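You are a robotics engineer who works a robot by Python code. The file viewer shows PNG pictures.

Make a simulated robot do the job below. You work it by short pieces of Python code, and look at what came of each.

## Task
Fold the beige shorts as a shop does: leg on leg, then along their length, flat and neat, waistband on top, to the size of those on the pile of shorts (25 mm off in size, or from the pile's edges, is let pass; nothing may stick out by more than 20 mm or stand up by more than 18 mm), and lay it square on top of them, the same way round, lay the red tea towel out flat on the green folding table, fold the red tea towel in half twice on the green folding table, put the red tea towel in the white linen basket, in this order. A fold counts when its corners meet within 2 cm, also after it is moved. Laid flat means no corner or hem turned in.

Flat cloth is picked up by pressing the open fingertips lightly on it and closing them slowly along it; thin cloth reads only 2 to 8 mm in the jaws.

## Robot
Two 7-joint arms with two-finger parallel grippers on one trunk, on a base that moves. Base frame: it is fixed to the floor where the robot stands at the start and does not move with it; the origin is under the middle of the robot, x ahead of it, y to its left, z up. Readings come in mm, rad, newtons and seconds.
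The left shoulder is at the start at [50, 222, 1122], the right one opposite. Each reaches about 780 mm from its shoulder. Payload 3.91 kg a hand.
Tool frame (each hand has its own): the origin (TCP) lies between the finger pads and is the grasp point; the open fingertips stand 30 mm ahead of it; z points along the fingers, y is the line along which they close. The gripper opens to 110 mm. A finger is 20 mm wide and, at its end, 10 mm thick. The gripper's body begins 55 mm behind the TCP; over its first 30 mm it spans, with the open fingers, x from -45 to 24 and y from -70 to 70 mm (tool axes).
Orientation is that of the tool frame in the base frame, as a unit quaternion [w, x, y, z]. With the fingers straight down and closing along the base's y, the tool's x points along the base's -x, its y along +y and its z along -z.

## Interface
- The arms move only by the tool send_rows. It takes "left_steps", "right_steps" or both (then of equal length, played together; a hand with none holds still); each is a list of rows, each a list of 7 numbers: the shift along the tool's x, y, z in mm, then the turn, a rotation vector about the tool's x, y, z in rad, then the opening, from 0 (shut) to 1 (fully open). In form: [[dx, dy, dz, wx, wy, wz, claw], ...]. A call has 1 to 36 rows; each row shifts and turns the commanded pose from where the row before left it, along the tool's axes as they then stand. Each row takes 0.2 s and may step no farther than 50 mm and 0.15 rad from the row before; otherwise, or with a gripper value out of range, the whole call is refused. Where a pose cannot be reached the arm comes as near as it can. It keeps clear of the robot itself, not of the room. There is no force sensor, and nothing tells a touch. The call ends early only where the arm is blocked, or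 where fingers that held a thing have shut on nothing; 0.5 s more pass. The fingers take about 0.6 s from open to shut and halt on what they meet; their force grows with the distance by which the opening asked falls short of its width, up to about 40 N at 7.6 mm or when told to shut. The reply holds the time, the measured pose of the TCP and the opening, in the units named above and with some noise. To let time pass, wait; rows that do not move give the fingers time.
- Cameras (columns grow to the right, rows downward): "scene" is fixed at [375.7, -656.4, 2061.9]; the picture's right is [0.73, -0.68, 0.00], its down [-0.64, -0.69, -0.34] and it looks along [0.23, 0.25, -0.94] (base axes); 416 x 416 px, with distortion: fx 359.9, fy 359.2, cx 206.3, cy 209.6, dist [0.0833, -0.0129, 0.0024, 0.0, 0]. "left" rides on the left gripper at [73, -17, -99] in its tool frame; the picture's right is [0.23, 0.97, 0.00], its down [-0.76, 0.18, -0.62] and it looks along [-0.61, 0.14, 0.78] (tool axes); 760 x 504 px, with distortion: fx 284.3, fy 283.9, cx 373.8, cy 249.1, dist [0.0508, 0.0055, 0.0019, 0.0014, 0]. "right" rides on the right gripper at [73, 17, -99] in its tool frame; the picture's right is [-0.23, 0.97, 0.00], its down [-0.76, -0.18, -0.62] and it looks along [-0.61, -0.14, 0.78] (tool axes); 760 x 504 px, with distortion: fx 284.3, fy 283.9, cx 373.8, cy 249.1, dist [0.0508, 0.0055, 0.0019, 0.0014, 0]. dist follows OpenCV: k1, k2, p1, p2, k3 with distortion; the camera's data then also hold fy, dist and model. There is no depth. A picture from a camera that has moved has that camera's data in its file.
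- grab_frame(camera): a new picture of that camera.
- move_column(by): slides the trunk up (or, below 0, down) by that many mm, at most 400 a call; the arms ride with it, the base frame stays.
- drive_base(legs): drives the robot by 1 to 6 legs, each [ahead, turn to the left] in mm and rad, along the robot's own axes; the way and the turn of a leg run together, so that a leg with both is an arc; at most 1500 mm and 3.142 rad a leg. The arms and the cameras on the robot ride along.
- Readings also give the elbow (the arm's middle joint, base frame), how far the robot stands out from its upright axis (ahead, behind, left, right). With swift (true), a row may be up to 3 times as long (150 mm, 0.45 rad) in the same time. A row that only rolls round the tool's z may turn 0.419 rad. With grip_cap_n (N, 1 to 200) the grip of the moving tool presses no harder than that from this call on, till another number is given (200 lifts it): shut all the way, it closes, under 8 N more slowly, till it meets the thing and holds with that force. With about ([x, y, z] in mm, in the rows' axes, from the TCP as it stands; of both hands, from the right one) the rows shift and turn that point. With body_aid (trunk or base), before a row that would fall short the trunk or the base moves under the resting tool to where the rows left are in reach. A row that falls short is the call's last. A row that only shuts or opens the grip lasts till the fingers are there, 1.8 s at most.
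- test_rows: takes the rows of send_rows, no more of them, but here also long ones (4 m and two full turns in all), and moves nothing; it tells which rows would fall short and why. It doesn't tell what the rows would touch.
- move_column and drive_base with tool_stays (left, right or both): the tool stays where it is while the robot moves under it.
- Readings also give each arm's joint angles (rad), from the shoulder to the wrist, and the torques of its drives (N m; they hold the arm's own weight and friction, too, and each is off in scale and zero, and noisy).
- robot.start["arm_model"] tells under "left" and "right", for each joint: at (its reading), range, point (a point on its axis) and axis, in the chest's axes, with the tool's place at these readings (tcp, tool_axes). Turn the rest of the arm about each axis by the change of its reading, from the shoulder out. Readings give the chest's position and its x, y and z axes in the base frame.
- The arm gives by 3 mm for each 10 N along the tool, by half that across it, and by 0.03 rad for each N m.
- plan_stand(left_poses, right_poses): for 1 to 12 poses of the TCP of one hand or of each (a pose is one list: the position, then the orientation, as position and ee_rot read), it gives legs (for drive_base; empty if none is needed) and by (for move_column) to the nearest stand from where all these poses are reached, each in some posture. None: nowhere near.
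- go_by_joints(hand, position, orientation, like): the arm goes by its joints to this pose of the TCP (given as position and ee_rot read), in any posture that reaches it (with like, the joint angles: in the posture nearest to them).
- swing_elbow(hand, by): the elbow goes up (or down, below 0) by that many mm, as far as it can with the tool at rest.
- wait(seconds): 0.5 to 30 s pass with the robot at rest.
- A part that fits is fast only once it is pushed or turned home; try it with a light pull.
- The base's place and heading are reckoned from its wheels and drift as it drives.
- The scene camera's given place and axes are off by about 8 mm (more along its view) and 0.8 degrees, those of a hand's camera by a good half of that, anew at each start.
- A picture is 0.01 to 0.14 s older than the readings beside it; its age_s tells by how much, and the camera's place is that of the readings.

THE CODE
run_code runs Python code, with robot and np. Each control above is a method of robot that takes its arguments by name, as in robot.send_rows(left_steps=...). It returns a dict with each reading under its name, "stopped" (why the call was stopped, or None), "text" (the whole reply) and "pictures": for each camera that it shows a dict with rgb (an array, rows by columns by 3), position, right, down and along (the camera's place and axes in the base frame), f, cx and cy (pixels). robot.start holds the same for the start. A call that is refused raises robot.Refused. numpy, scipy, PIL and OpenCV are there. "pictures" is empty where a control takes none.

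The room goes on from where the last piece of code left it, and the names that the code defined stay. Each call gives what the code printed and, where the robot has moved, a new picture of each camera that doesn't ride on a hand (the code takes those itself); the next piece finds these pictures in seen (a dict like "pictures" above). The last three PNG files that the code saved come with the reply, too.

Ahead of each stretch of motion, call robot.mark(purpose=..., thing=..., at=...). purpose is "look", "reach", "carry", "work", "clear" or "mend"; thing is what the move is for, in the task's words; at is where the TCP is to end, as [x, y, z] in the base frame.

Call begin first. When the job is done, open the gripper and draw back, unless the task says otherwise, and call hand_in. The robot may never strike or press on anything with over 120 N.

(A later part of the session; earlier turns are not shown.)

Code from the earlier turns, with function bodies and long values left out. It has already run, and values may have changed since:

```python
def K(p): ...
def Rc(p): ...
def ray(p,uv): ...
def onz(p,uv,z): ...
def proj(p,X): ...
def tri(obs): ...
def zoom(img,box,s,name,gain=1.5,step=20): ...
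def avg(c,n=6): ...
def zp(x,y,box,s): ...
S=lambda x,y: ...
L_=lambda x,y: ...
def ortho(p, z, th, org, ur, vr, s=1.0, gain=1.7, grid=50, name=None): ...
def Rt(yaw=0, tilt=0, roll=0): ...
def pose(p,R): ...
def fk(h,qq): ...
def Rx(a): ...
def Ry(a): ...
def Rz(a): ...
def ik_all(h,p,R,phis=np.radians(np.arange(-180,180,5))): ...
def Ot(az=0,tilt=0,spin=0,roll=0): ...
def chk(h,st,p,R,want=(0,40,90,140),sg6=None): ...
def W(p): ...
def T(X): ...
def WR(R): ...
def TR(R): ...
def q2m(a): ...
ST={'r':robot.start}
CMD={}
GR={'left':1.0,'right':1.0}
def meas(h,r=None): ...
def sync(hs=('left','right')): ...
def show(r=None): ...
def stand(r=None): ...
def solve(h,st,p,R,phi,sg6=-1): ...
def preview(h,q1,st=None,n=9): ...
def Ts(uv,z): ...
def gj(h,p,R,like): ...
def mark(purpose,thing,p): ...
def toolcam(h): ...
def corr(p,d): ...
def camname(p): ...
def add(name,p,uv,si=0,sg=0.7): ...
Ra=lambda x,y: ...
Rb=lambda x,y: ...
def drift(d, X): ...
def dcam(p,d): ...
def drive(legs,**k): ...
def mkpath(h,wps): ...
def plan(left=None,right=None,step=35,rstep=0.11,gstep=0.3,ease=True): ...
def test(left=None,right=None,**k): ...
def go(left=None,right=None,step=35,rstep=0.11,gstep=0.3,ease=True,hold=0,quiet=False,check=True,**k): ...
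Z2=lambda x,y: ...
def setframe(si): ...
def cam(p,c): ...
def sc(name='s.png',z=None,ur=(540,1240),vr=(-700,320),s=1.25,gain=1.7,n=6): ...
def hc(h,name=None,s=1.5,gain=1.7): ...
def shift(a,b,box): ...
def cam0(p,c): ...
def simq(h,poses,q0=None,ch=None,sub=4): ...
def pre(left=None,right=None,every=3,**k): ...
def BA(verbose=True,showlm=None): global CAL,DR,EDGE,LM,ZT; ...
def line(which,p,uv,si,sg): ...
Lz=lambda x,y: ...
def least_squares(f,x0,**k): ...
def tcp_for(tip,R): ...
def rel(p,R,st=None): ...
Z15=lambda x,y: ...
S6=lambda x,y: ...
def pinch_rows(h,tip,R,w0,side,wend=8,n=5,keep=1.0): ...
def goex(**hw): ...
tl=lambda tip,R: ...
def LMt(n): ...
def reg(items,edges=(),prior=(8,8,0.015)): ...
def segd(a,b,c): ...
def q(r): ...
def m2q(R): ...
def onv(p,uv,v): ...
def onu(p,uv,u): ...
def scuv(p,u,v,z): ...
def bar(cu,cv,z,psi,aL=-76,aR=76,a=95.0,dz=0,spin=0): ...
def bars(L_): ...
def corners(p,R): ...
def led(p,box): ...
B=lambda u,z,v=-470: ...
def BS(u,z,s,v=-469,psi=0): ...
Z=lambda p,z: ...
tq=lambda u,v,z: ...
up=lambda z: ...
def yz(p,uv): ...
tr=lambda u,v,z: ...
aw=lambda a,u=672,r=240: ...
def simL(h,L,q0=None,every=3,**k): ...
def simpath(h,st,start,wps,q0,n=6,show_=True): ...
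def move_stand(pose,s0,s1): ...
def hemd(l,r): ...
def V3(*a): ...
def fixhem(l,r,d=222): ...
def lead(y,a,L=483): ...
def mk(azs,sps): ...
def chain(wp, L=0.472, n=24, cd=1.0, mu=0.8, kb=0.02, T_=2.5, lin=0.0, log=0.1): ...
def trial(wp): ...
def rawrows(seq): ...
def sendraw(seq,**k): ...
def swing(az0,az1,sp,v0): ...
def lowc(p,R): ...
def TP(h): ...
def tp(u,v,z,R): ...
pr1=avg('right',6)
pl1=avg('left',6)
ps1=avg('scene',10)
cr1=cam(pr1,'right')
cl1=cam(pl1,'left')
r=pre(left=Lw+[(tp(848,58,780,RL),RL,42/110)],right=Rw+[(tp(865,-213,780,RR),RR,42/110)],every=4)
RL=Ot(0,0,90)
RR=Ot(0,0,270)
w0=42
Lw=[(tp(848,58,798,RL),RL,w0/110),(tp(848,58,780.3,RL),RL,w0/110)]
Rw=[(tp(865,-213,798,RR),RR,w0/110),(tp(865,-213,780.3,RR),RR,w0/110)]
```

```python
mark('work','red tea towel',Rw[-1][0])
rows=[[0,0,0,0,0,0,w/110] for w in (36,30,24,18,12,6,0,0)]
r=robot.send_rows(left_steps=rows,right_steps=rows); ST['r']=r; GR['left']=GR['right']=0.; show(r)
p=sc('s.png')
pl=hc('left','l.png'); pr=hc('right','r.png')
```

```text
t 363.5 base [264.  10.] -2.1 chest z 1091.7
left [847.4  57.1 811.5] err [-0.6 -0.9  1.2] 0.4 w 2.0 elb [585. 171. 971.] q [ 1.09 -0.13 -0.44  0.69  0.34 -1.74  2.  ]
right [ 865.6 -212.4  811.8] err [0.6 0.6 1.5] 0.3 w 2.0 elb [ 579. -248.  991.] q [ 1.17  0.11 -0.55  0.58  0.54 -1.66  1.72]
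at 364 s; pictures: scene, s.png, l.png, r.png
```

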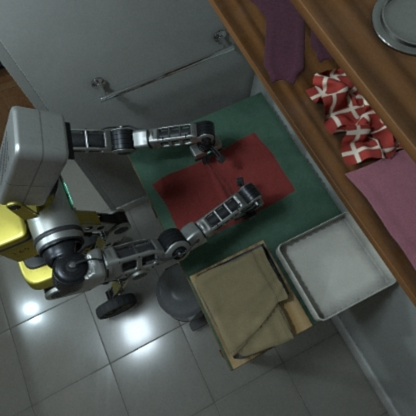

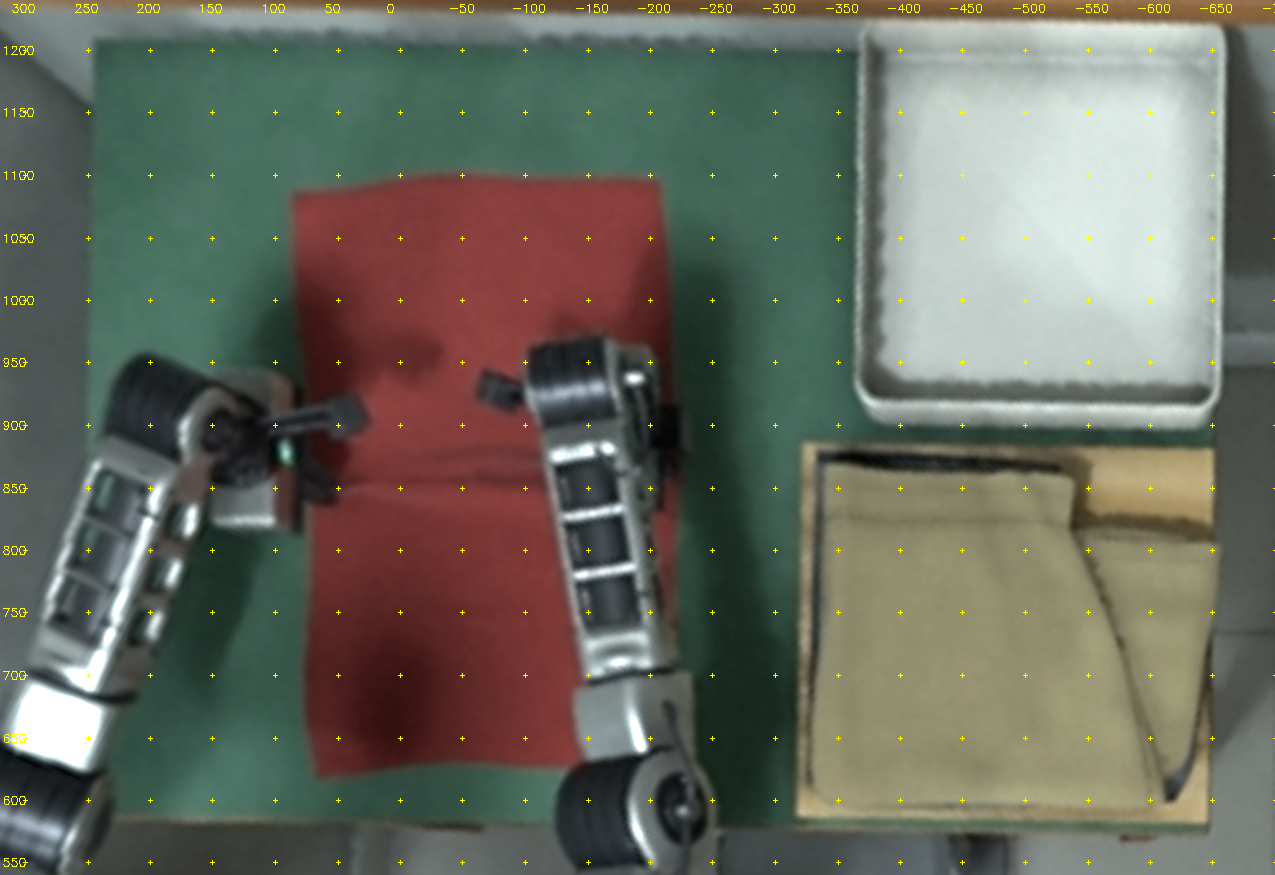

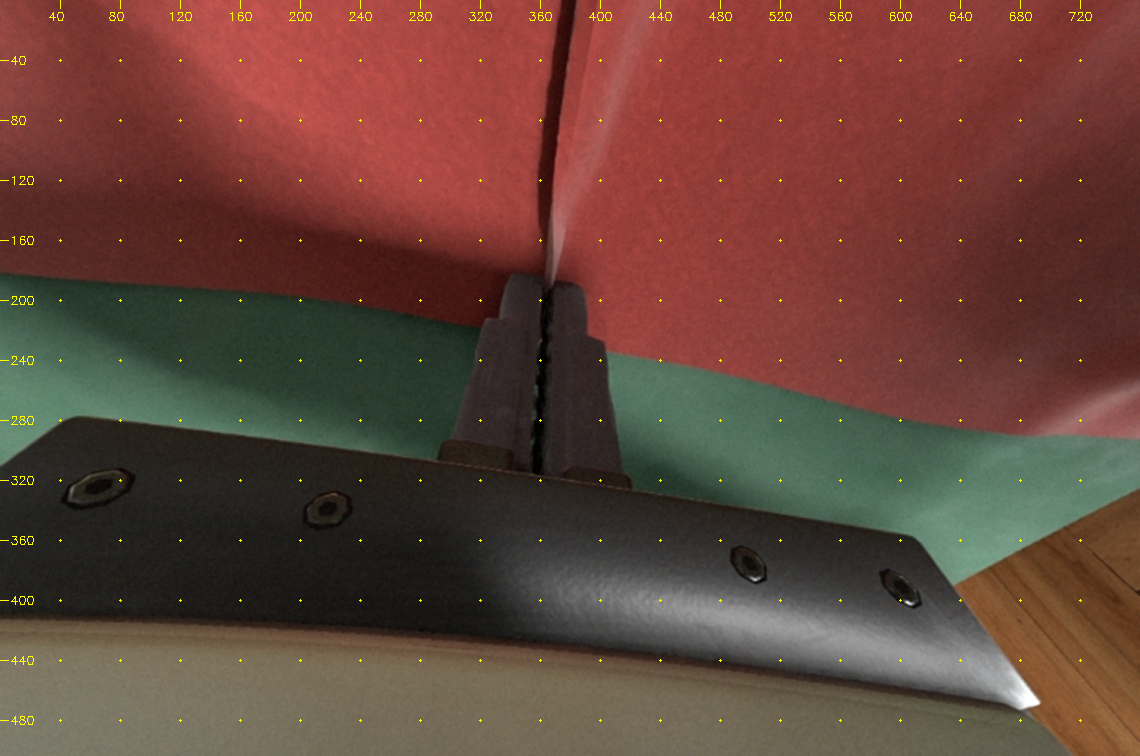

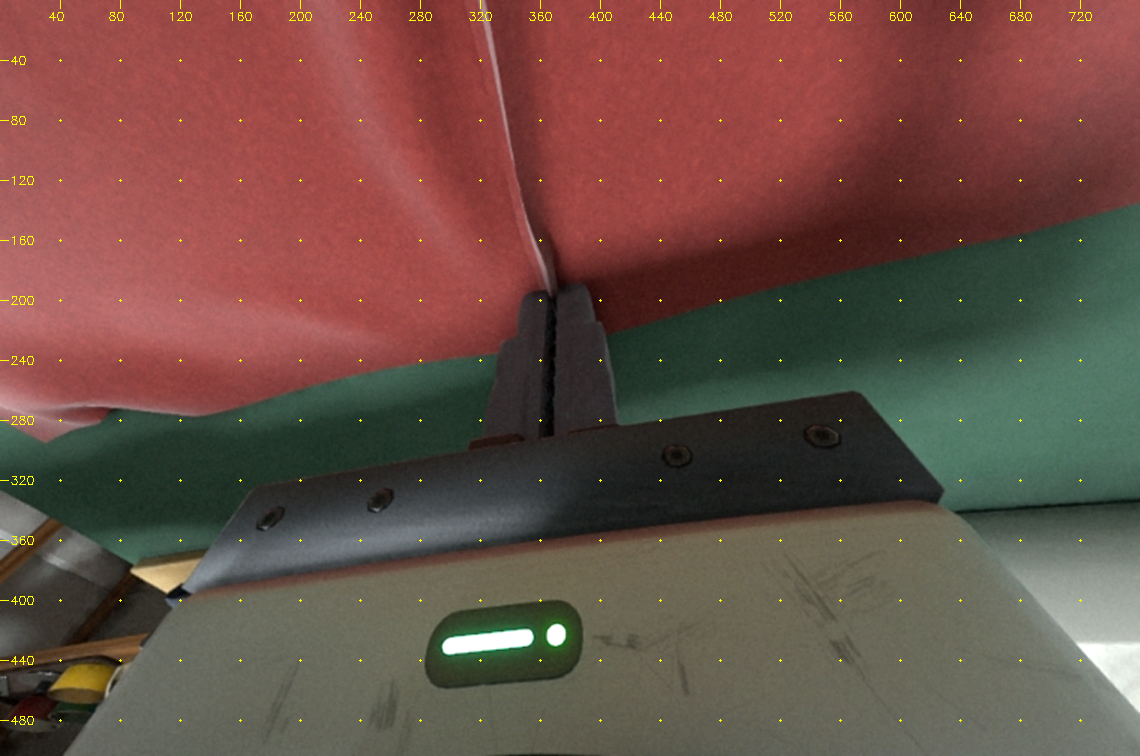

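```python
def pair(u,z,t,vl=78,vr=-192,du=0):
    A,B=Ot(0,t,90),Ot(0,t,270)
    return (tp(u-du/2,vl,z,A),A,0.),(tp(u+du/2,vr,z,B),B,0.)
def pairs(L_):
    x=[pair(*w) for w in L_]; return [i[0] for i in x],[i[1] for i in x]
lift=[(852,805,3,58,-212,16),(825,865,18,62,-208,12),(775,960,42,71,-199,5),(728,1036,58,78,-192,0)]
D=156
lay=[(570+D,985,52),(640+D,960,46),(720+D,895,38),(780+D,825,31),(803+D,790,28)]
a,b=pairs(lift+lay)
r=pre(left=a,right=b,every=2)
```

```text
l 0 tcp [844.  58. 829.] wr [ 837.   58. 1019.] elb [580. 177. 961.] [ 1.05 -0.11 -0.45  0.83  0.33 -1.8   2.03] 0
l 2 tcp [818.  61. 880.] wr [ 771.   61. 1064.] elb [564. 207. 926.] [ 0.92 -0.01 -0.52  1.33  0.32 -1.93  2.15] 0
l 4 tcp [790.  65. 926.] wr [ 704.   65. 1095.] elb [568. 261. 933.] [ 0.95  0.18 -0.73  1.68  0.46 -1.93  2.39] 0
l 6 tcp [760.  70. 972.] wr [ 639.   70. 1119.] elb [574. 300. 957.] [ 1.04  0.32 -0.87  1.96  0.49 -1.93  2.59] 0
l 8 tcp [ 715.   76. 1034.] wr [ 566.   76. 1152.] elb [ 589.  343. 1042.] [ 1.35  0.49 -1.13  2.21  0.65 -1.93  2.92] 0
l 10 tcp [ 702.   78. 1016.] wr [ 551.   82. 1128.] elb [ 582.  348. 1020.] [ 1.27  0.51 -1.14  2.29  0.54 -1.93  2.92] 2
l 12 tcp [753.  78. 987.] wr [ 612.   78. 1115.] elb [ 580.  346. 1013.] [ 1.24  0.5  -1.14  2.07  0.58 -1.79  2.83] 0
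l 14 tcp [816.  78. 955.] wr [ 688.   78. 1096.] elb [ 585.  333. 1009.] [ 1.23  0.45 -1.14  1.78  0.63 -1.61  2.7 ] 0
l 16 tcp [868.  78. 908.] wr [ 755.   78. 1060.] elb [ 591.  309. 1002.] [ 1.22  0.37 -1.16  1.46  0.67 -1.45  2.56] 0
l 18 tcp [915.  78. 857.] wr [ 816.   78. 1019.] elb [599. 267. 999.] [ 1.22  0.23 -1.17  1.06  0.72 -1.28  2.39] 0
l 20 tcp [945.  78. 816.] wr [856.  78. 984.] elb [ 603.  215. 1005.] [ 1.25  0.05 -1.16  0.63  0.79 -1.12  2.2 ] 0
r 0 tcp [ 860. -212.  829.] wr [ 853. -212. 1019.] elb [ 571. -261.  977.] [ 1.12  0.15 -0.53  0.77  0.55 -1.74  1.78] 0
r 2 tcp [ 831. -209.  880.] wr [ 784. -209. 1064.] elb [ 541. -298.  937.] [ 0.94  0.28 -0.48  1.33  0.54 -1.85  1.93] 0
r 4 tcp [ 799. -205.  926.] wr [ 714. -205. 1095.] elb [ 518. -320.  917.] [ 0.84  0.36 -0.44  1.71  0.51 -1.88  2.03] 0
r 6 tcp [ 765. -200.  972.] wr [ 645. -200. 1119.] elb [ 501. -334.  907.] [ 0.77  0.41 -0.41  2.01  0.46 -1.89  2.1 ] 0
r 8 tcp [ 717. -194. 1034.] wr [ 567. -194. 1152.] elb [ 500. -366.  931.] [ 0.84  0.53 -0.45  2.3   0.5  -1.93  2.28] 0
r 10 tcp [ 702. -192. 1016.] wr [ 549. -192. 1129.] elb [ 480. -374.  916.] [ 0.74  0.57 -0.46  2.39  0.45 -1.88  2.31] 0
r 12 tcp [ 753. -192.  987.] wr [ 612. -192. 1115.] elb [ 491. -363.  917.] [ 0.78  0.52 -0.5   2.15  0.46 -1.79  2.24] 0
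r 14 tcp [ 816. -192.  955.] wr [ 688. -192. 1096.] elb [ 511. -343.  925.] [ 0.85  0.45 -0.55  1.83  0.46 -1.66  2.15] 0
r 16 tcp [ 868. -192.  908.] wr [ 755. -192. 1060.] elb [ 529. -319.  932.] [ 0.91  0.36 -0.6   1.5   0.47 -1.52  2.06] 0
r 18 tcp [ 915. -192.  857.] wr [ 816. -192. 1019.] elb [ 552. -286.  949.] [ 1.    0.25 -0.63  1.09  0.48 -1.36  1.95] 0
r 20 tcp [ 945. -192.  816.] wr [ 856. -192.  984.] elb [ 573. -249.  976.] [ 1.12  0.12 -0.64  0.66  0.5  -1.18  1.83] 0
21 rows: every row is in reach
at 364 s; pictures: scene
```

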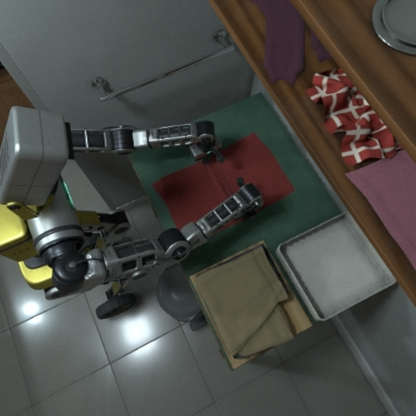

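```python
lift1=[(852,805,5,58,-212,16),(825,850,20,62,-208,12),(790,893,33,68,-202,8)]
a,b=pairs(lift1); r=pre(left=a,right=b,every=3)
st=stand(); qs={h:simq(h,[(W(x[0]),WR(x[1]),0) for x in L_],sub=15)[-1][0] for h,L_ in (('left',a),('right',b))}
up=140; D=120
a2,b2=pairs([(740,1036,41,74,-196,3),(692,1038,48)])
a3,b3=pairs([(640,950,41),(720,895,33),(780,825,26),(803,790,23)])
for h,s_,L2_,L3_ in (('left',a[-1],a2,a3),('right',b[-1],b2,b3)):
    qq,e=simpath(h,(st[0],st[1],st[2],st[3]+up),(s_[0]+[0,0,up],s_[1]),[x[:2] for x in L2_],qs[h])
    qq,e=simpath(h,(st[0]-D,st[1]+4,st[2],st[3]+up-80),(e[0]+[-D,4,-80],e[1]),[x[:2] for x in L3_],qq)
```

```text
l 0 tcp [844.  58. 826.] wr [ 834.   58. 1016.] elb [579. 179. 957.] [ 1.04 -0.11 -0.45  0.85  0.32 -1.79  2.03] 0
l 3 tcp [810.  62. 877.] wr [ 746.   62. 1056.] elb [549. 209. 905.] [ 0.83 -0.01 -0.51  1.47  0.23 -1.91  2.14] 0
l 6 tcp [770.  68. 918.] wr [ 666.   68. 1078.] elb [544. 259. 899.] [ 0.81  0.17 -0.68  1.85  0.28 -1.93  2.35] 0
r 0 tcp [ 861. -212.  826.] wr [ 851. -212. 1016.] elb [ 570. -263.  974.] [ 1.1   0.16 -0.53  0.79  0.54 -1.73  1.78] 0
r 3 tcp [ 822. -208.  877.] wr [ 759. -208. 1056.] elb [ 525. -308.  920.] [ 0.86  0.32 -0.48  1.48  0.52 -1.81  1.97] 0
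r 6 tcp [ 778. -202.  918.] wr [ 674. -202. 1078.] elb [ 491. -332.  896.] [ 0.72  0.41 -0.44  1.89  0.46 -1.82  2.08] 0
7 rows: every row is in reach
   l [ 719.   74. 1059.] wr [ 594.   74. 1202.] elb [ 531.  303. 1038.] [ 0.79  0.33 -0.86  2.13  0.27 -1.93  2.57] err 0 maxv 303
   l [ 670.   78. 1058.] wr [ 529.   78. 1185.] elb [ 546.  347. 1081.] [ 0.95  0.5  -1.2   2.34  0.29 -1.93  2.92] err 0 maxv 347
   l [620.  78. 973.] wr [ 496.   78. 1116.] elb [ 438.  342. 1015.] [ 1.01  0.46 -1.09  2.05  0.47 -1.77  2.78] err 0 maxv 351
   l [704.  78. 920.] wr [ 600.   78. 1080.] elb [ 449.  316. 1016.] [ 1.04  0.37 -1.08  1.59  0.57 -1.53  2.58] err 0 maxv 340
   l [767.  78. 852.] wr [ 684.   78. 1023.] elb [ 462.  264. 1020.] [ 1.08  0.19 -1.09  1.05  0.65 -1.29  2.36] err 0 maxv 310
   l [791.  78. 818.] wr [717.  78. 993.] elb [ 469.  220. 1030.] [ 1.12  0.05 -1.08  0.67  0.7  -1.15  2.21] err 0 maxv 258
   r [ 722. -196. 1059.] wr [ 597. -196. 1202.] elb [ 447. -351. 1011.] [ 0.53  0.48 -0.42  2.21  0.38 -1.79  2.17] err 0 maxv -336
   r [ 670. -192. 1058.] wr [ 539. -190. 1187.] elb [ 408. -363.  996.] [ 0.37  0.53 -0.43  2.42  0.26 -1.76  2.23] err 8 maxv -354
   r [ 620. -192.  973.] wr [ 496. -192. 1116.] elb [ 332. -342.  931.] [ 0.55  0.47 -0.43  2.13  0.37 -1.75  2.15] err 0 maxv -342
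   r [ 704. -192.  920.] wr [ 600. -192. 1080.] elb [ 373. -313.  948.] [ 0.7   0.36 -0.49  1.65  0.39 -1.59  2.03] err 0 maxv -313
   r [ 767. -192.  852.] wr [ 684. -192. 1023.] elb [ 411. -274.  973.] [ 0.86  0.22 -0.54  1.1   0.4  -1.37  1.9 ] err 0 maxv -274
   r [ 791. -192.  818.] wr [ 717. -192.  993.] elb [ 434. -247.  998.] [ 0.97  0.13 -0.55  0.75  0.42 -1.22  1.81] err 0 maxv -247
at 364 s; pictures: scene
```

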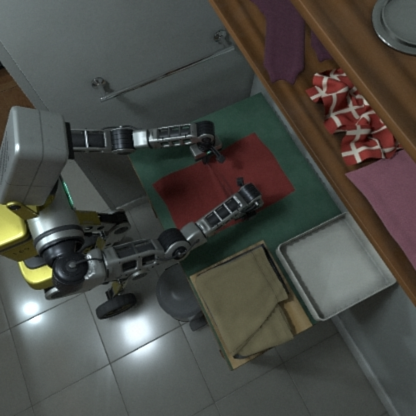

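```python
def trysched(lift1,mid,lay,up,D,dn,hs=('left','right')):
    a,b=pairs(lift1); a2,b2=pairs(mid); a3,b3=pairs(lay); st=stand()
    for h,L1_,L2_,L3_ in (('left',a,a2,a3),('right',b,b2,b3)):
        if h not in hs: continue
        qq,e=simpath(h,st,TP(h),[x[:2] for x in L1_],ST['r'][h+'_joint angles'])
        qq,e=simpath(h,(st[0],st[1],st[2],st[3]+up),(e[0]+[0,0,up],e[1]),[x[:2] for x in L2_],qq)
        qq,e=simpath(h,(st[0]-D,st[1]+4,st[2],st[3]+up-dn),(e[0]+[-D,4,-dn],e[1]),[x[:2] for x in L3_],qq)
trysched([(852,803,8,58,-212,16),(830,845,26,62,-208,12),(795,893,45,70,-200,6)],[(727,1038,60)],[(650,940,50),(725,890,40),(780,825,32),(803,790,28)],140,155,100)
```

```text
l [840.  58. 833.] wr [ 813.   58. 1021.] elb [569. 187. 938.] [ 0.97 -0.08 -0.47  1.02  0.29 -1.8   2.06] err 0 maxv 187
   l [811.  62. 872.] wr [ 728.   62. 1043.] elb [537. 217. 891.] [ 0.78  0.02 -0.54  1.55  0.17 -1.82  2.16] err 0 maxv 217
   l [771.  70. 914.] wr [ 636.   70. 1049.] elb [507. 249. 863.] [ 0.64  0.13 -0.64  1.96 -0.01 -1.78  2.25] err 0 maxv 249
   l [ 701.   78. 1053.] wr [ 536.   78. 1148.] elb [451. 290. 972.] [ 0.42  0.27 -0.82  2.28 -0.31 -1.68  2.38] err 0 maxv 290
   l [627.  78. 959.] wr [ 481.   78. 1081.] elb [350. 263. 902.] [ 0.63  0.16 -0.66  1.96 -0.04 -1.69  2.26] err 0 maxv 289
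   l [706.  78. 913.] wr [ 584.   78. 1059.] elb [382. 240. 931.] [ 0.77  0.09 -0.59  1.5   0.1  -1.53  2.18] err 0 maxv 260
   l [764.  78. 850.] wr [ 663.   78. 1012.] elb [410. 209. 968.] [ 0.93 -0.02 -0.56  0.95  0.17 -1.29  2.09] err 0 maxv 237
   l [789.  78. 816.] wr [700.  78. 984.] elb [ 430.  177. 1015.] [ 1.11 -0.12 -0.54  0.46  0.22 -1.08  2.01] err 0 maxv 206
   r [ 856. -212.  833.] wr [ 829. -212. 1021.] elb [ 557. -278.  952.] [ 1.02  0.21 -0.52  1.    0.54 -1.73  1.84] err 0 maxv -255
   r [ 823. -208.  872.] wr [ 740. -208. 1043.] elb [ 510. -317.  905.] [ 0.79  0.35 -0.47  1.57  0.48 -1.71  1.99] err 0 maxv -286
   r [ 777. -200.  914.] wr [ 642. -200. 1049.] elb [ 461. -344.  876.] [ 0.59  0.46 -0.44  2.02  0.33 -1.61  2.12] err 0 maxv -322
   r [ 701. -192. 1053.] wr [ 536. -192. 1148.] elb [ 375. -370.  988.] [ 0.25  0.57 -0.45  2.39  0.05 -1.43  2.26] err 0 maxv -349
   r [ 627. -192.  959.] wr [ 481. -192. 1081.] elb [ 300. -340.  912.] [ 0.56  0.46 -0.45  2.04  0.27 -1.53  2.13] err 0 maxv -340
   r [ 706. -192.  913.] wr [ 584. -192. 1059.] elb [ 349. -307.  936.] [ 0.75  0.34 -0.5   1.56  0.34 -1.44  2.01] err 0 maxv -307
   r [ 764. -192.  850.] wr [ 663. -192. 1012.] elb [ 388. -267.  967.] [ 0.92  0.19 -0.54  1.01  0.38 -1.25  1.88] err 0 maxv -267
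   r [ 789. -192.  816.] wr [ 700. -192.  984.] elb [ 415. -233. 1005.] [ 1.07  0.08 -0.54  0.56  0.41 -1.08  1.77] err 0 maxv -233
at 364 s; pictures: none, as the robot has not moved
```

```python
a,b=pairs([(852,803,8,58,-212,16),(830,845,26,62,-208,12),(795,893,45,70,-200,6)])
mark('work','red tea towel',b[-1][0]+[0,0,140])
go(left=a,right=b,step=22,rstep=0.1)
if min(ST['r']['left_grip_width'],ST['r']['right_grip_width'])>1.0:
    r=robot.move_column(by=140); ST['r']=r; sync(); show(r)
p=avg('scene'); zoom(p,(150,100,300,260),7,'s.png',1.9,10)
pl=hc('left','l.png'); pr=hc('right','r.png')
```

```text
9 rows
t 366.0 base [264.  10.] -2.1 chest z 1089.4
left [770.9  70.2 913.5] err [ 0.1  0.2 -0.7] 0.5 w 2.0 elb [510. 249. 862.] q [ 0.64  0.13 -0.64  1.96  0.01 -1.79  2.25]
right [ 777.2 -199.9  913.3] err [ 0.4  0.1 -0.9] 0.2 w 2.0 elb [ 462. -346.  876.] q [ 0.6   0.46 -0.45  2.02  0.34 -1.61  2.13]
t 368.5 base [264.  10.] -2.1 chest z 1229.4
left [ 771.2   70.5 1052.6] err [0. 0. 0.] 0.0 w 2.0 elb [ 511.  252. 1003.] q [ 0.65  0.14 -0.65  1.96  0.02 -1.79  2.26]
right [ 777.1 -199.7 1052. ] err [0. 0. 0.] 0.0 w 2.0 elb [ 462. -349. 1017.] q [ 0.6   0.47 -0.46  2.02  0.34 -1.61  2.14]
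at 371 s; pictures: scene, s.png, l.png, r.png
```

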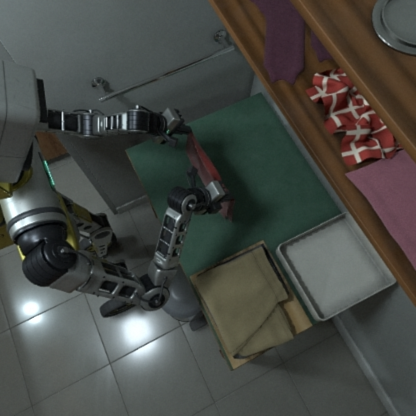

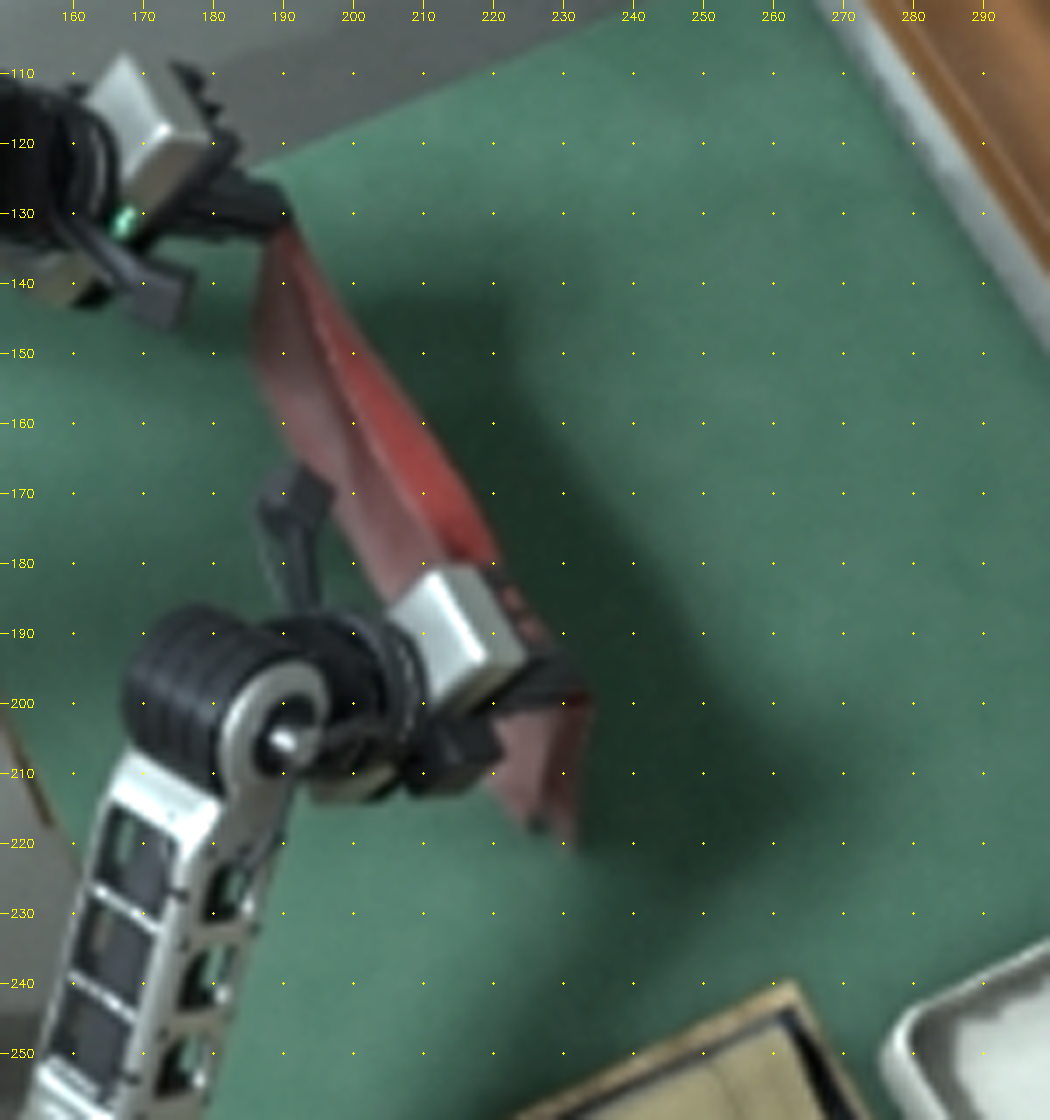

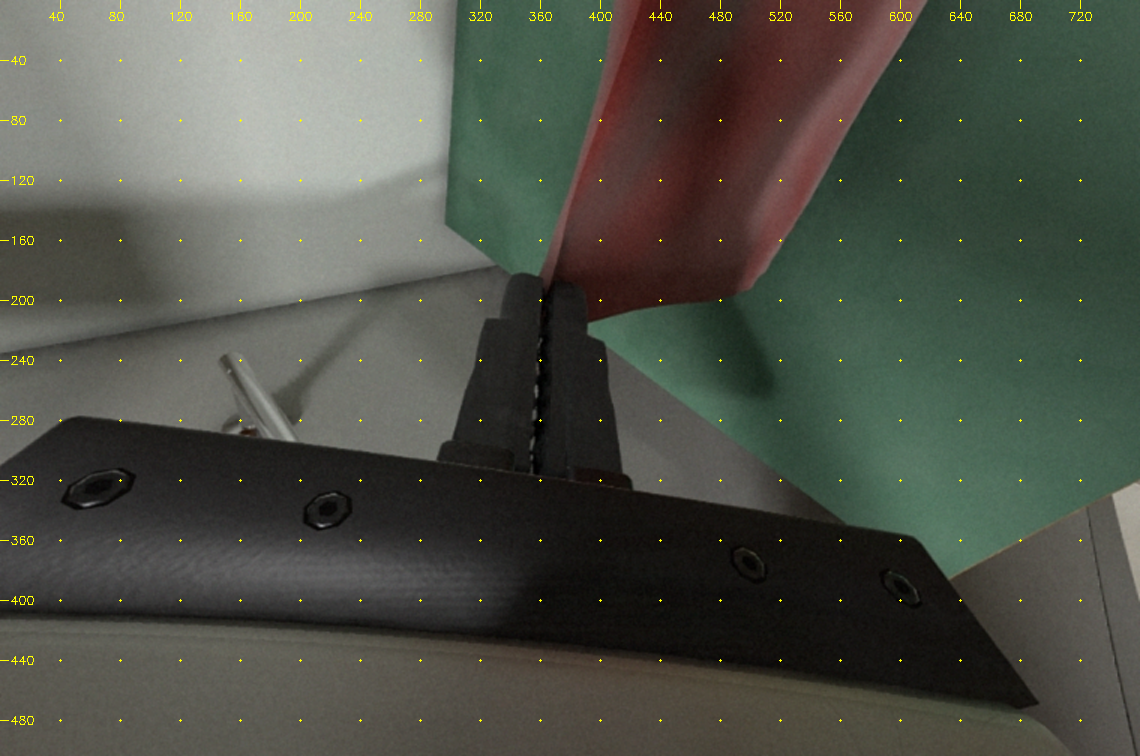

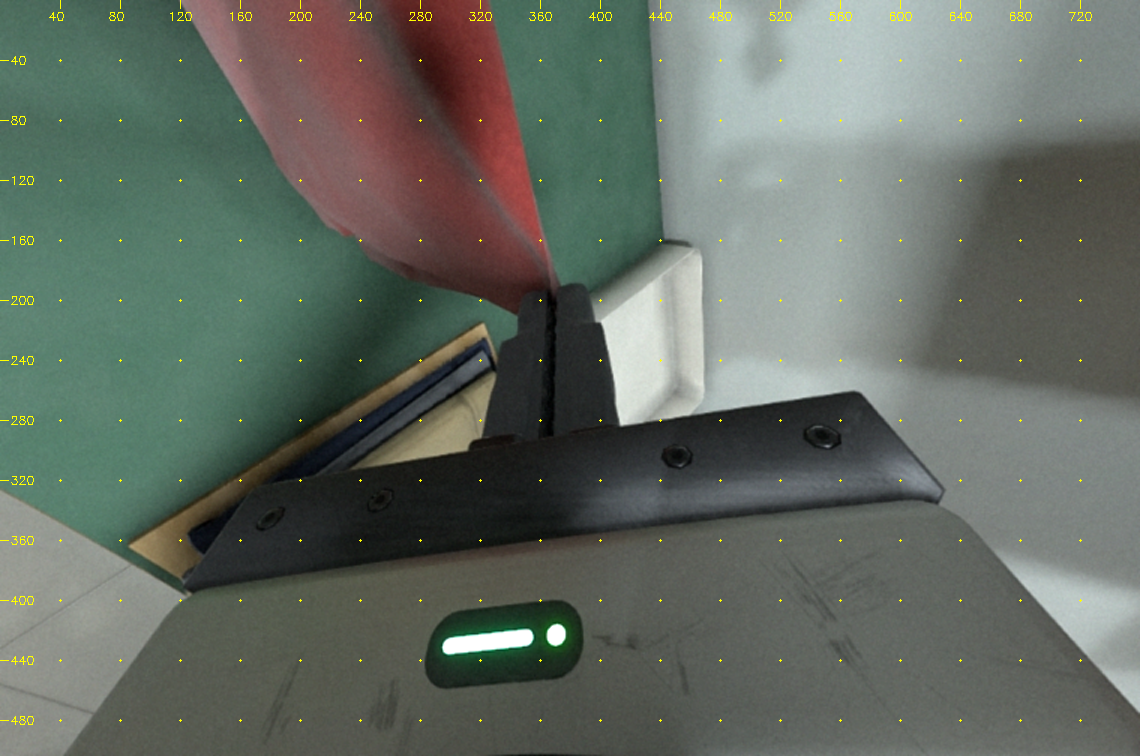

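```python
mark('work','red tea towel',V3(548,-192,1052))
drive([[-150,0]])
print(stand())
a,b=pairs([(568,1033,58)])
r=pre(left=a,right=b,every=3)
if 'every row' in r['text']:
    go(left=a,right=b,step=20)
p=avg('scene'); zoom(p,(110,110,260,270),7,'s.png',1.9,10)
pl=hc('left','l.png'); pr=hc('right','r.png')
```

```text
t 372.1 base [109.  14.] -2.5 chest z 1229.4
left [ 620.7   74.6 1053.4] err [0. 0. 0.] 0.0 w 2.0 elb [ 361.  258. 1003.] q [ 0.65  0.14 -0.65  1.96  0.02 -1.79  2.26]
right [ 626.3 -195.4 1053.1] err [0. 0. 0.] 0.0 w 2.0 elb [ 311. -343. 1017.] q [ 0.6   0.47 -0.46  2.02  0.35 -1.61  2.14]
(np.float64(109.1563008740956), np.float64(14.933997463922072), np.float64(-2.474175427759017), np.float64(1229.4))
l 0 tcp [ 606.   75. 1053.] wr [ 467.   76. 1182.] elb [351. 264. 996.] [ 0.61  0.16 -0.68  2.04 -0.03 -1.78  2.28] 0
l 3 tcp [ 543.   78. 1049.] wr [ 381.   78. 1150.] elb [307. 292. 971.] [ 0.44  0.26 -0.85  2.3  -0.29 -1.74  2.39] 0
r 0 tcp [ 611. -195. 1052.] wr [ 471. -194. 1181.] elb [ 296. -350. 1011.] [ 0.54  0.5  -0.46  2.1   0.31 -1.59  2.16] 0
r 3 tcp [ 543. -192. 1049.] wr [ 381. -192. 1150.] elb [ 223. -375.  992.] [ 0.25  0.61 -0.45  2.42  0.1  -1.46  2.28] 0
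4 rows: every row is in reach
6 rows
t 375.1 base [109.  14.] -2.5 chest z 1229.5
left [ 542.    77.9 1048.9] err [-0.5 -0.1  0. ] 0.3 w 2.0 elb [306. 291. 971.] q [ 0.44  0.26 -0.84  2.3  -0.29 -1.74  2.39]
right [ 543.2 -192.3 1049.2] err [ 0.6 -0.3  0.3] 0.2 w 2.0 elb [ 224. -375.  993.] q [ 0.26  0.61 -0.45  2.41  0.1  -1.46  2.28]
at 376 s; pictures: scene, s.png, l.png, r.png
```

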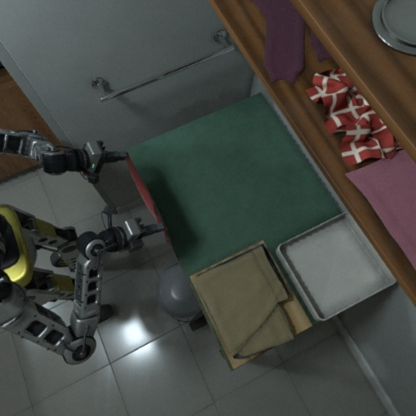

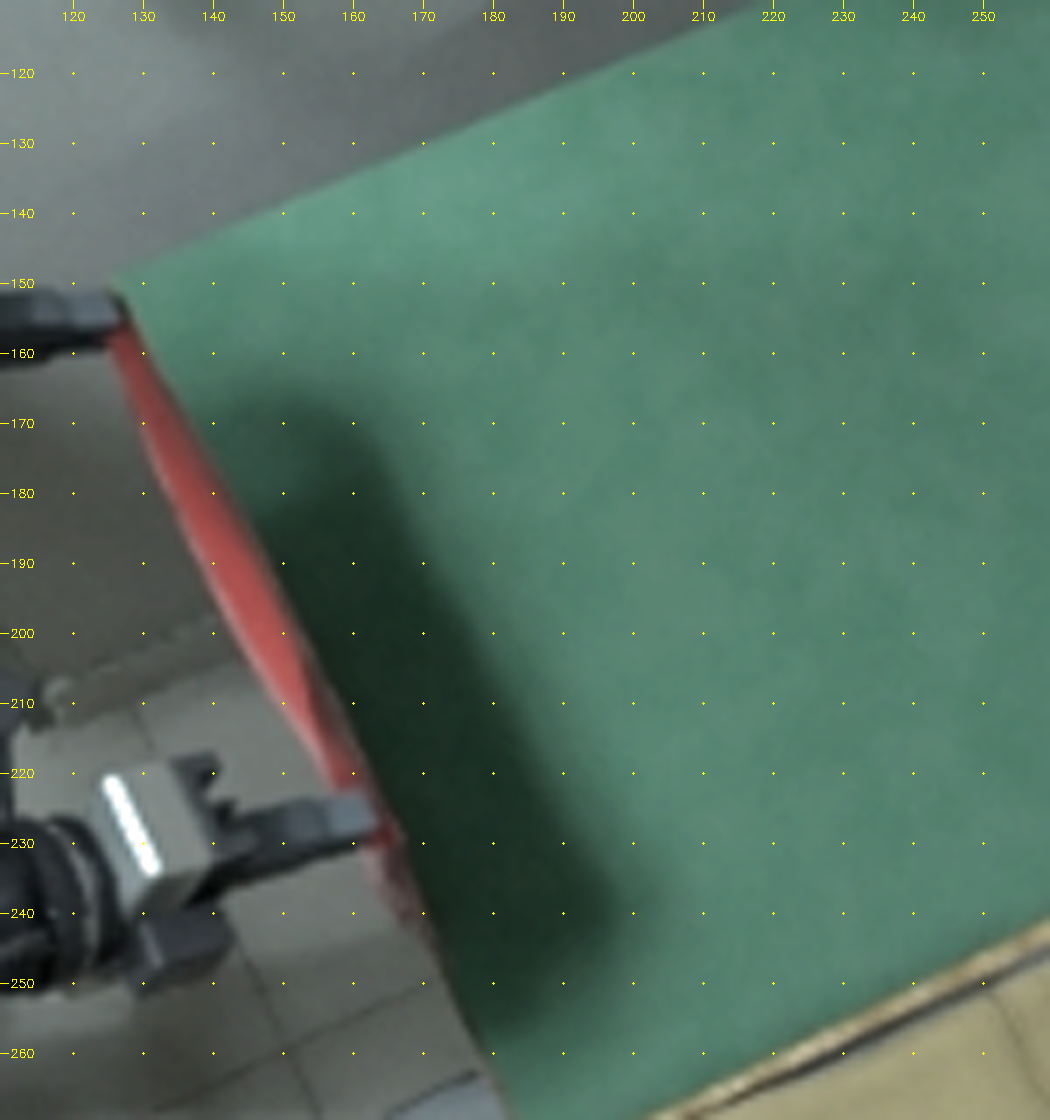

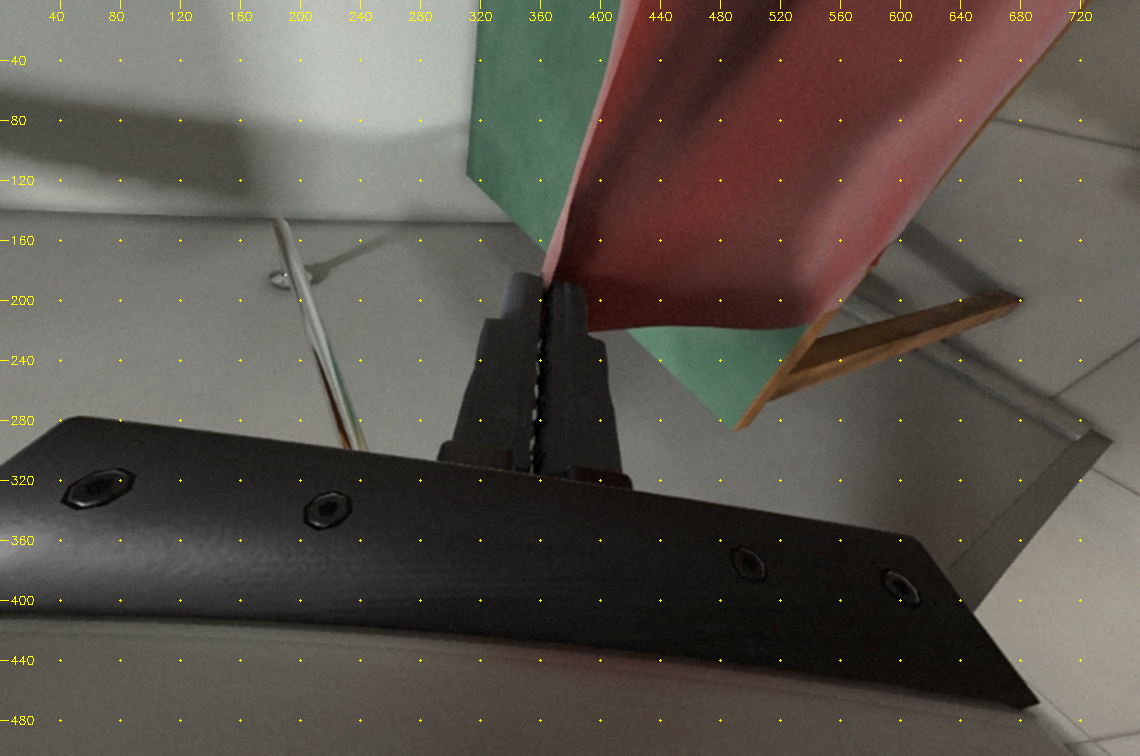

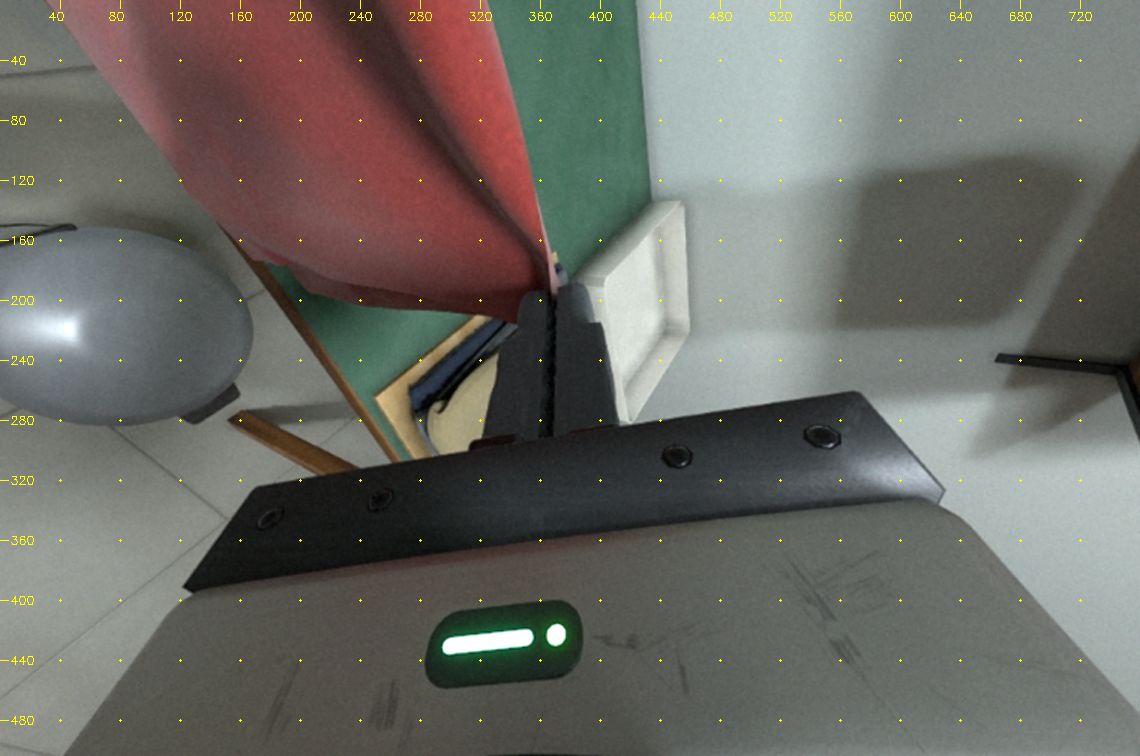

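```python
p=avg('scene',10); ps=cam(p,'scene'); print(ps['position'].round())
a=ortho(ps,790,0,(0,0),(520,640),(-260,140),3.0,2.0,20,'s.png')
zoom(avg('left',4),(500,130,640,250),8,'l.png',2.2,10); zoom(avg('right',4),(120,120,260,230),8,'r.png',2.2,10)
```

```text
[ 536. -532. 2060.]
at 376 s; pictures: s.png, l.png, r.png
```

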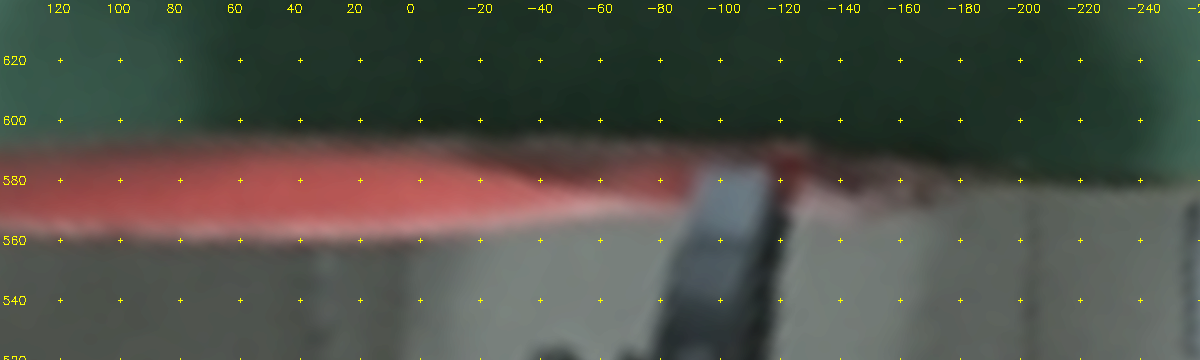

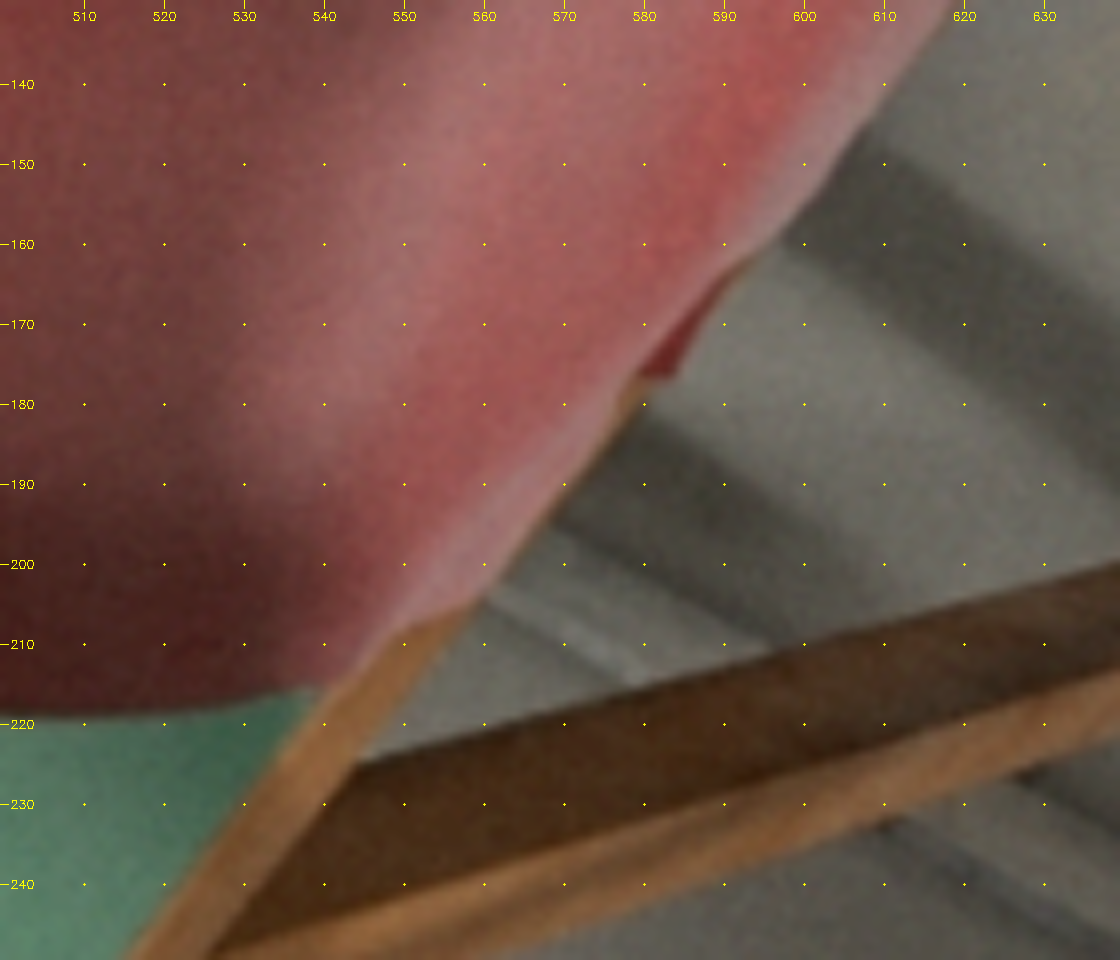

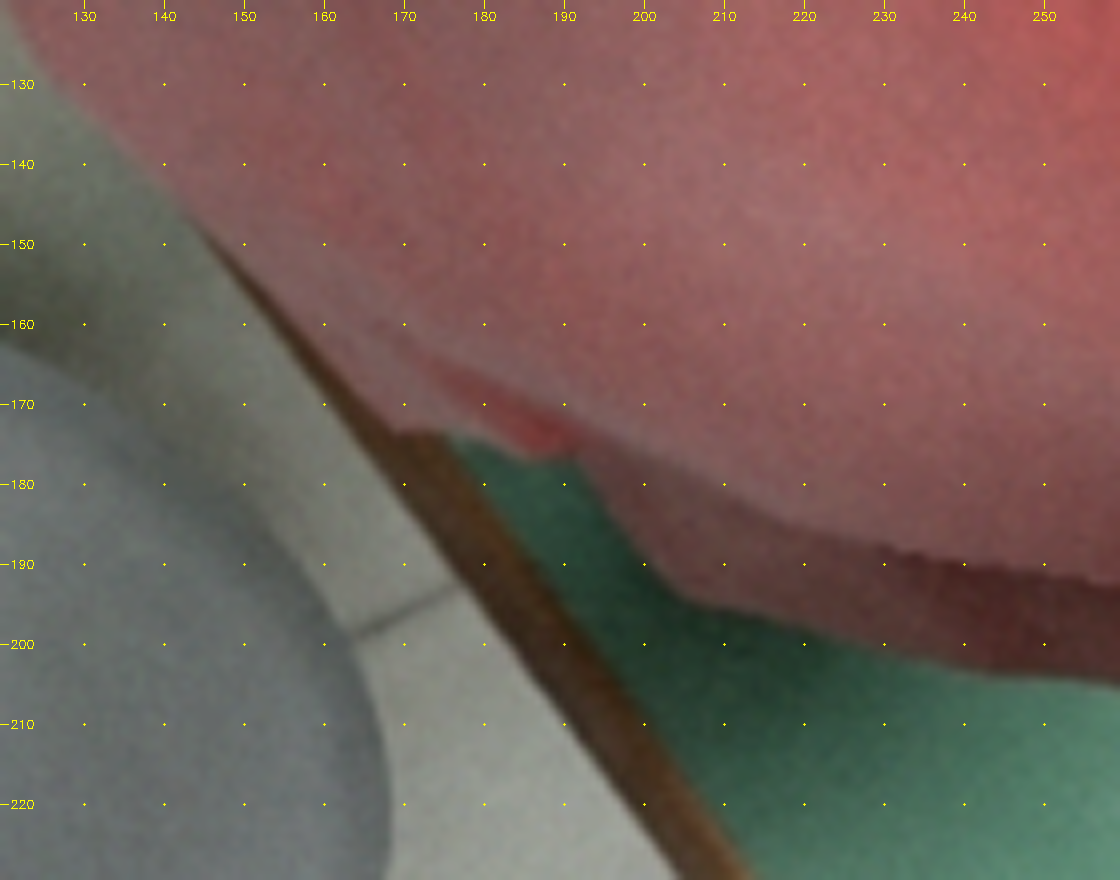

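```python
cl=cam(avg('left',2),'left'); cr=cam(avg('right',2),'right')
for n,c,uv in (('L near',cl,(560,204)),('L far',cl,(584,177)),('R near',cr,(168,173)),('R far',cr,(205,194))):
    print(n,[onz(c,uv,z).round() for z in (785,795,805)])
zoom(p,(150,215,185,255),24,'s.png',2.5,5)
```

```text
L near [array([574., 112., 785.]), array([570., 109., 795.]), array([567., 106., 805.])]
L far [array([571.,  82., 785.]), array([568.,  79., 795.]), array([565.,  77., 805.])]
R near [array([ 575., -185.,  785.]), array([ 571., -183.,  795.]), array([ 568., -181.,  805.])]
R far [array([ 592., -219.,  785.]), array([ 589., -216.,  795.]), array([ 585., -213.,  805.])]
at 376 s; pictures: s.png
```

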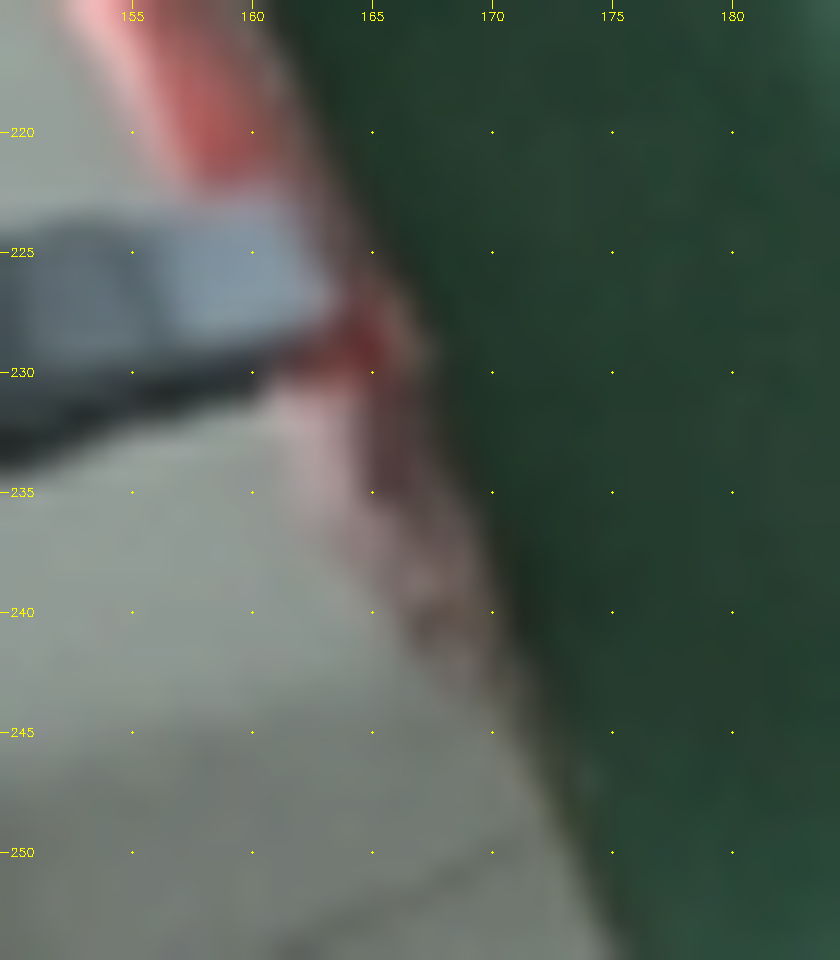

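```python
a,b=pairs([(552,1026,52)])
r=pre(left=a,right=b,every=3)
if 'every row' in r['text']:
    mark('work','red tea towel',b[-1][0]-[0,0,100])
    go(left=a,right=b,step=10,hold=2)
    r=robot.move_column(by=-100); ST['r']=r; sync(); show(r)
p=avg('scene'); zoom(p,(110,110,260,270),7,'s.png',1.9,10)
pl=hc('left','l.png'); pr=hc('right','r.png')
```

```text
l 0 tcp [ 528.   78. 1044.] wr [ 379.   78. 1161.] elb [307. 281. 969.] [ 0.44  0.22 -0.82  2.32 -0.23 -1.85  2.36] 0
r 0 tcp [ 528. -192. 1044.] wr [ 380. -192. 1161.] elb [ 230. -374.  994.] [ 0.28  0.6  -0.44  2.43  0.19 -1.59  2.27] 1
1 rows: every row is in reach
5 rows
t 378.0 base [109.  14.] -2.5 chest z 1229.5
left [ 528.6   77.9 1044.4] err [ 0.3 -0.1 -0.1] 0.4 w 2.0 elb [305. 282. 969.] q [ 0.43  0.22 -0.81  2.32 -0.23 -1.84  2.35]
right [ 528.5 -192.3 1044.6] err [ 0.2 -0.3  0.1] 0.2 w 2.0 elb [ 230. -373.  994.] q [ 0.28  0.6  -0.44  2.44  0.19 -1.6   2.26]
t 380.0 base [109.  14.] -2.5 chest z 1129.4
left [529.   78.2 945.4] err [0. 0. 0.] 0.0 w 2.0 elb [307. 282. 870.] q [ 0.44  0.23 -0.82  2.32 -0.22 -1.85  2.36]
right [ 528.5 -192.5  945.1] err [0. 0. 0.] 0.0 w 2.0 elb [ 231. -374.  894.] q [ 0.29  0.6  -0.44  2.44  0.2  -1.6   2.26]
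at 380 s; pictures: scene, s.png, l.png, r.png
```

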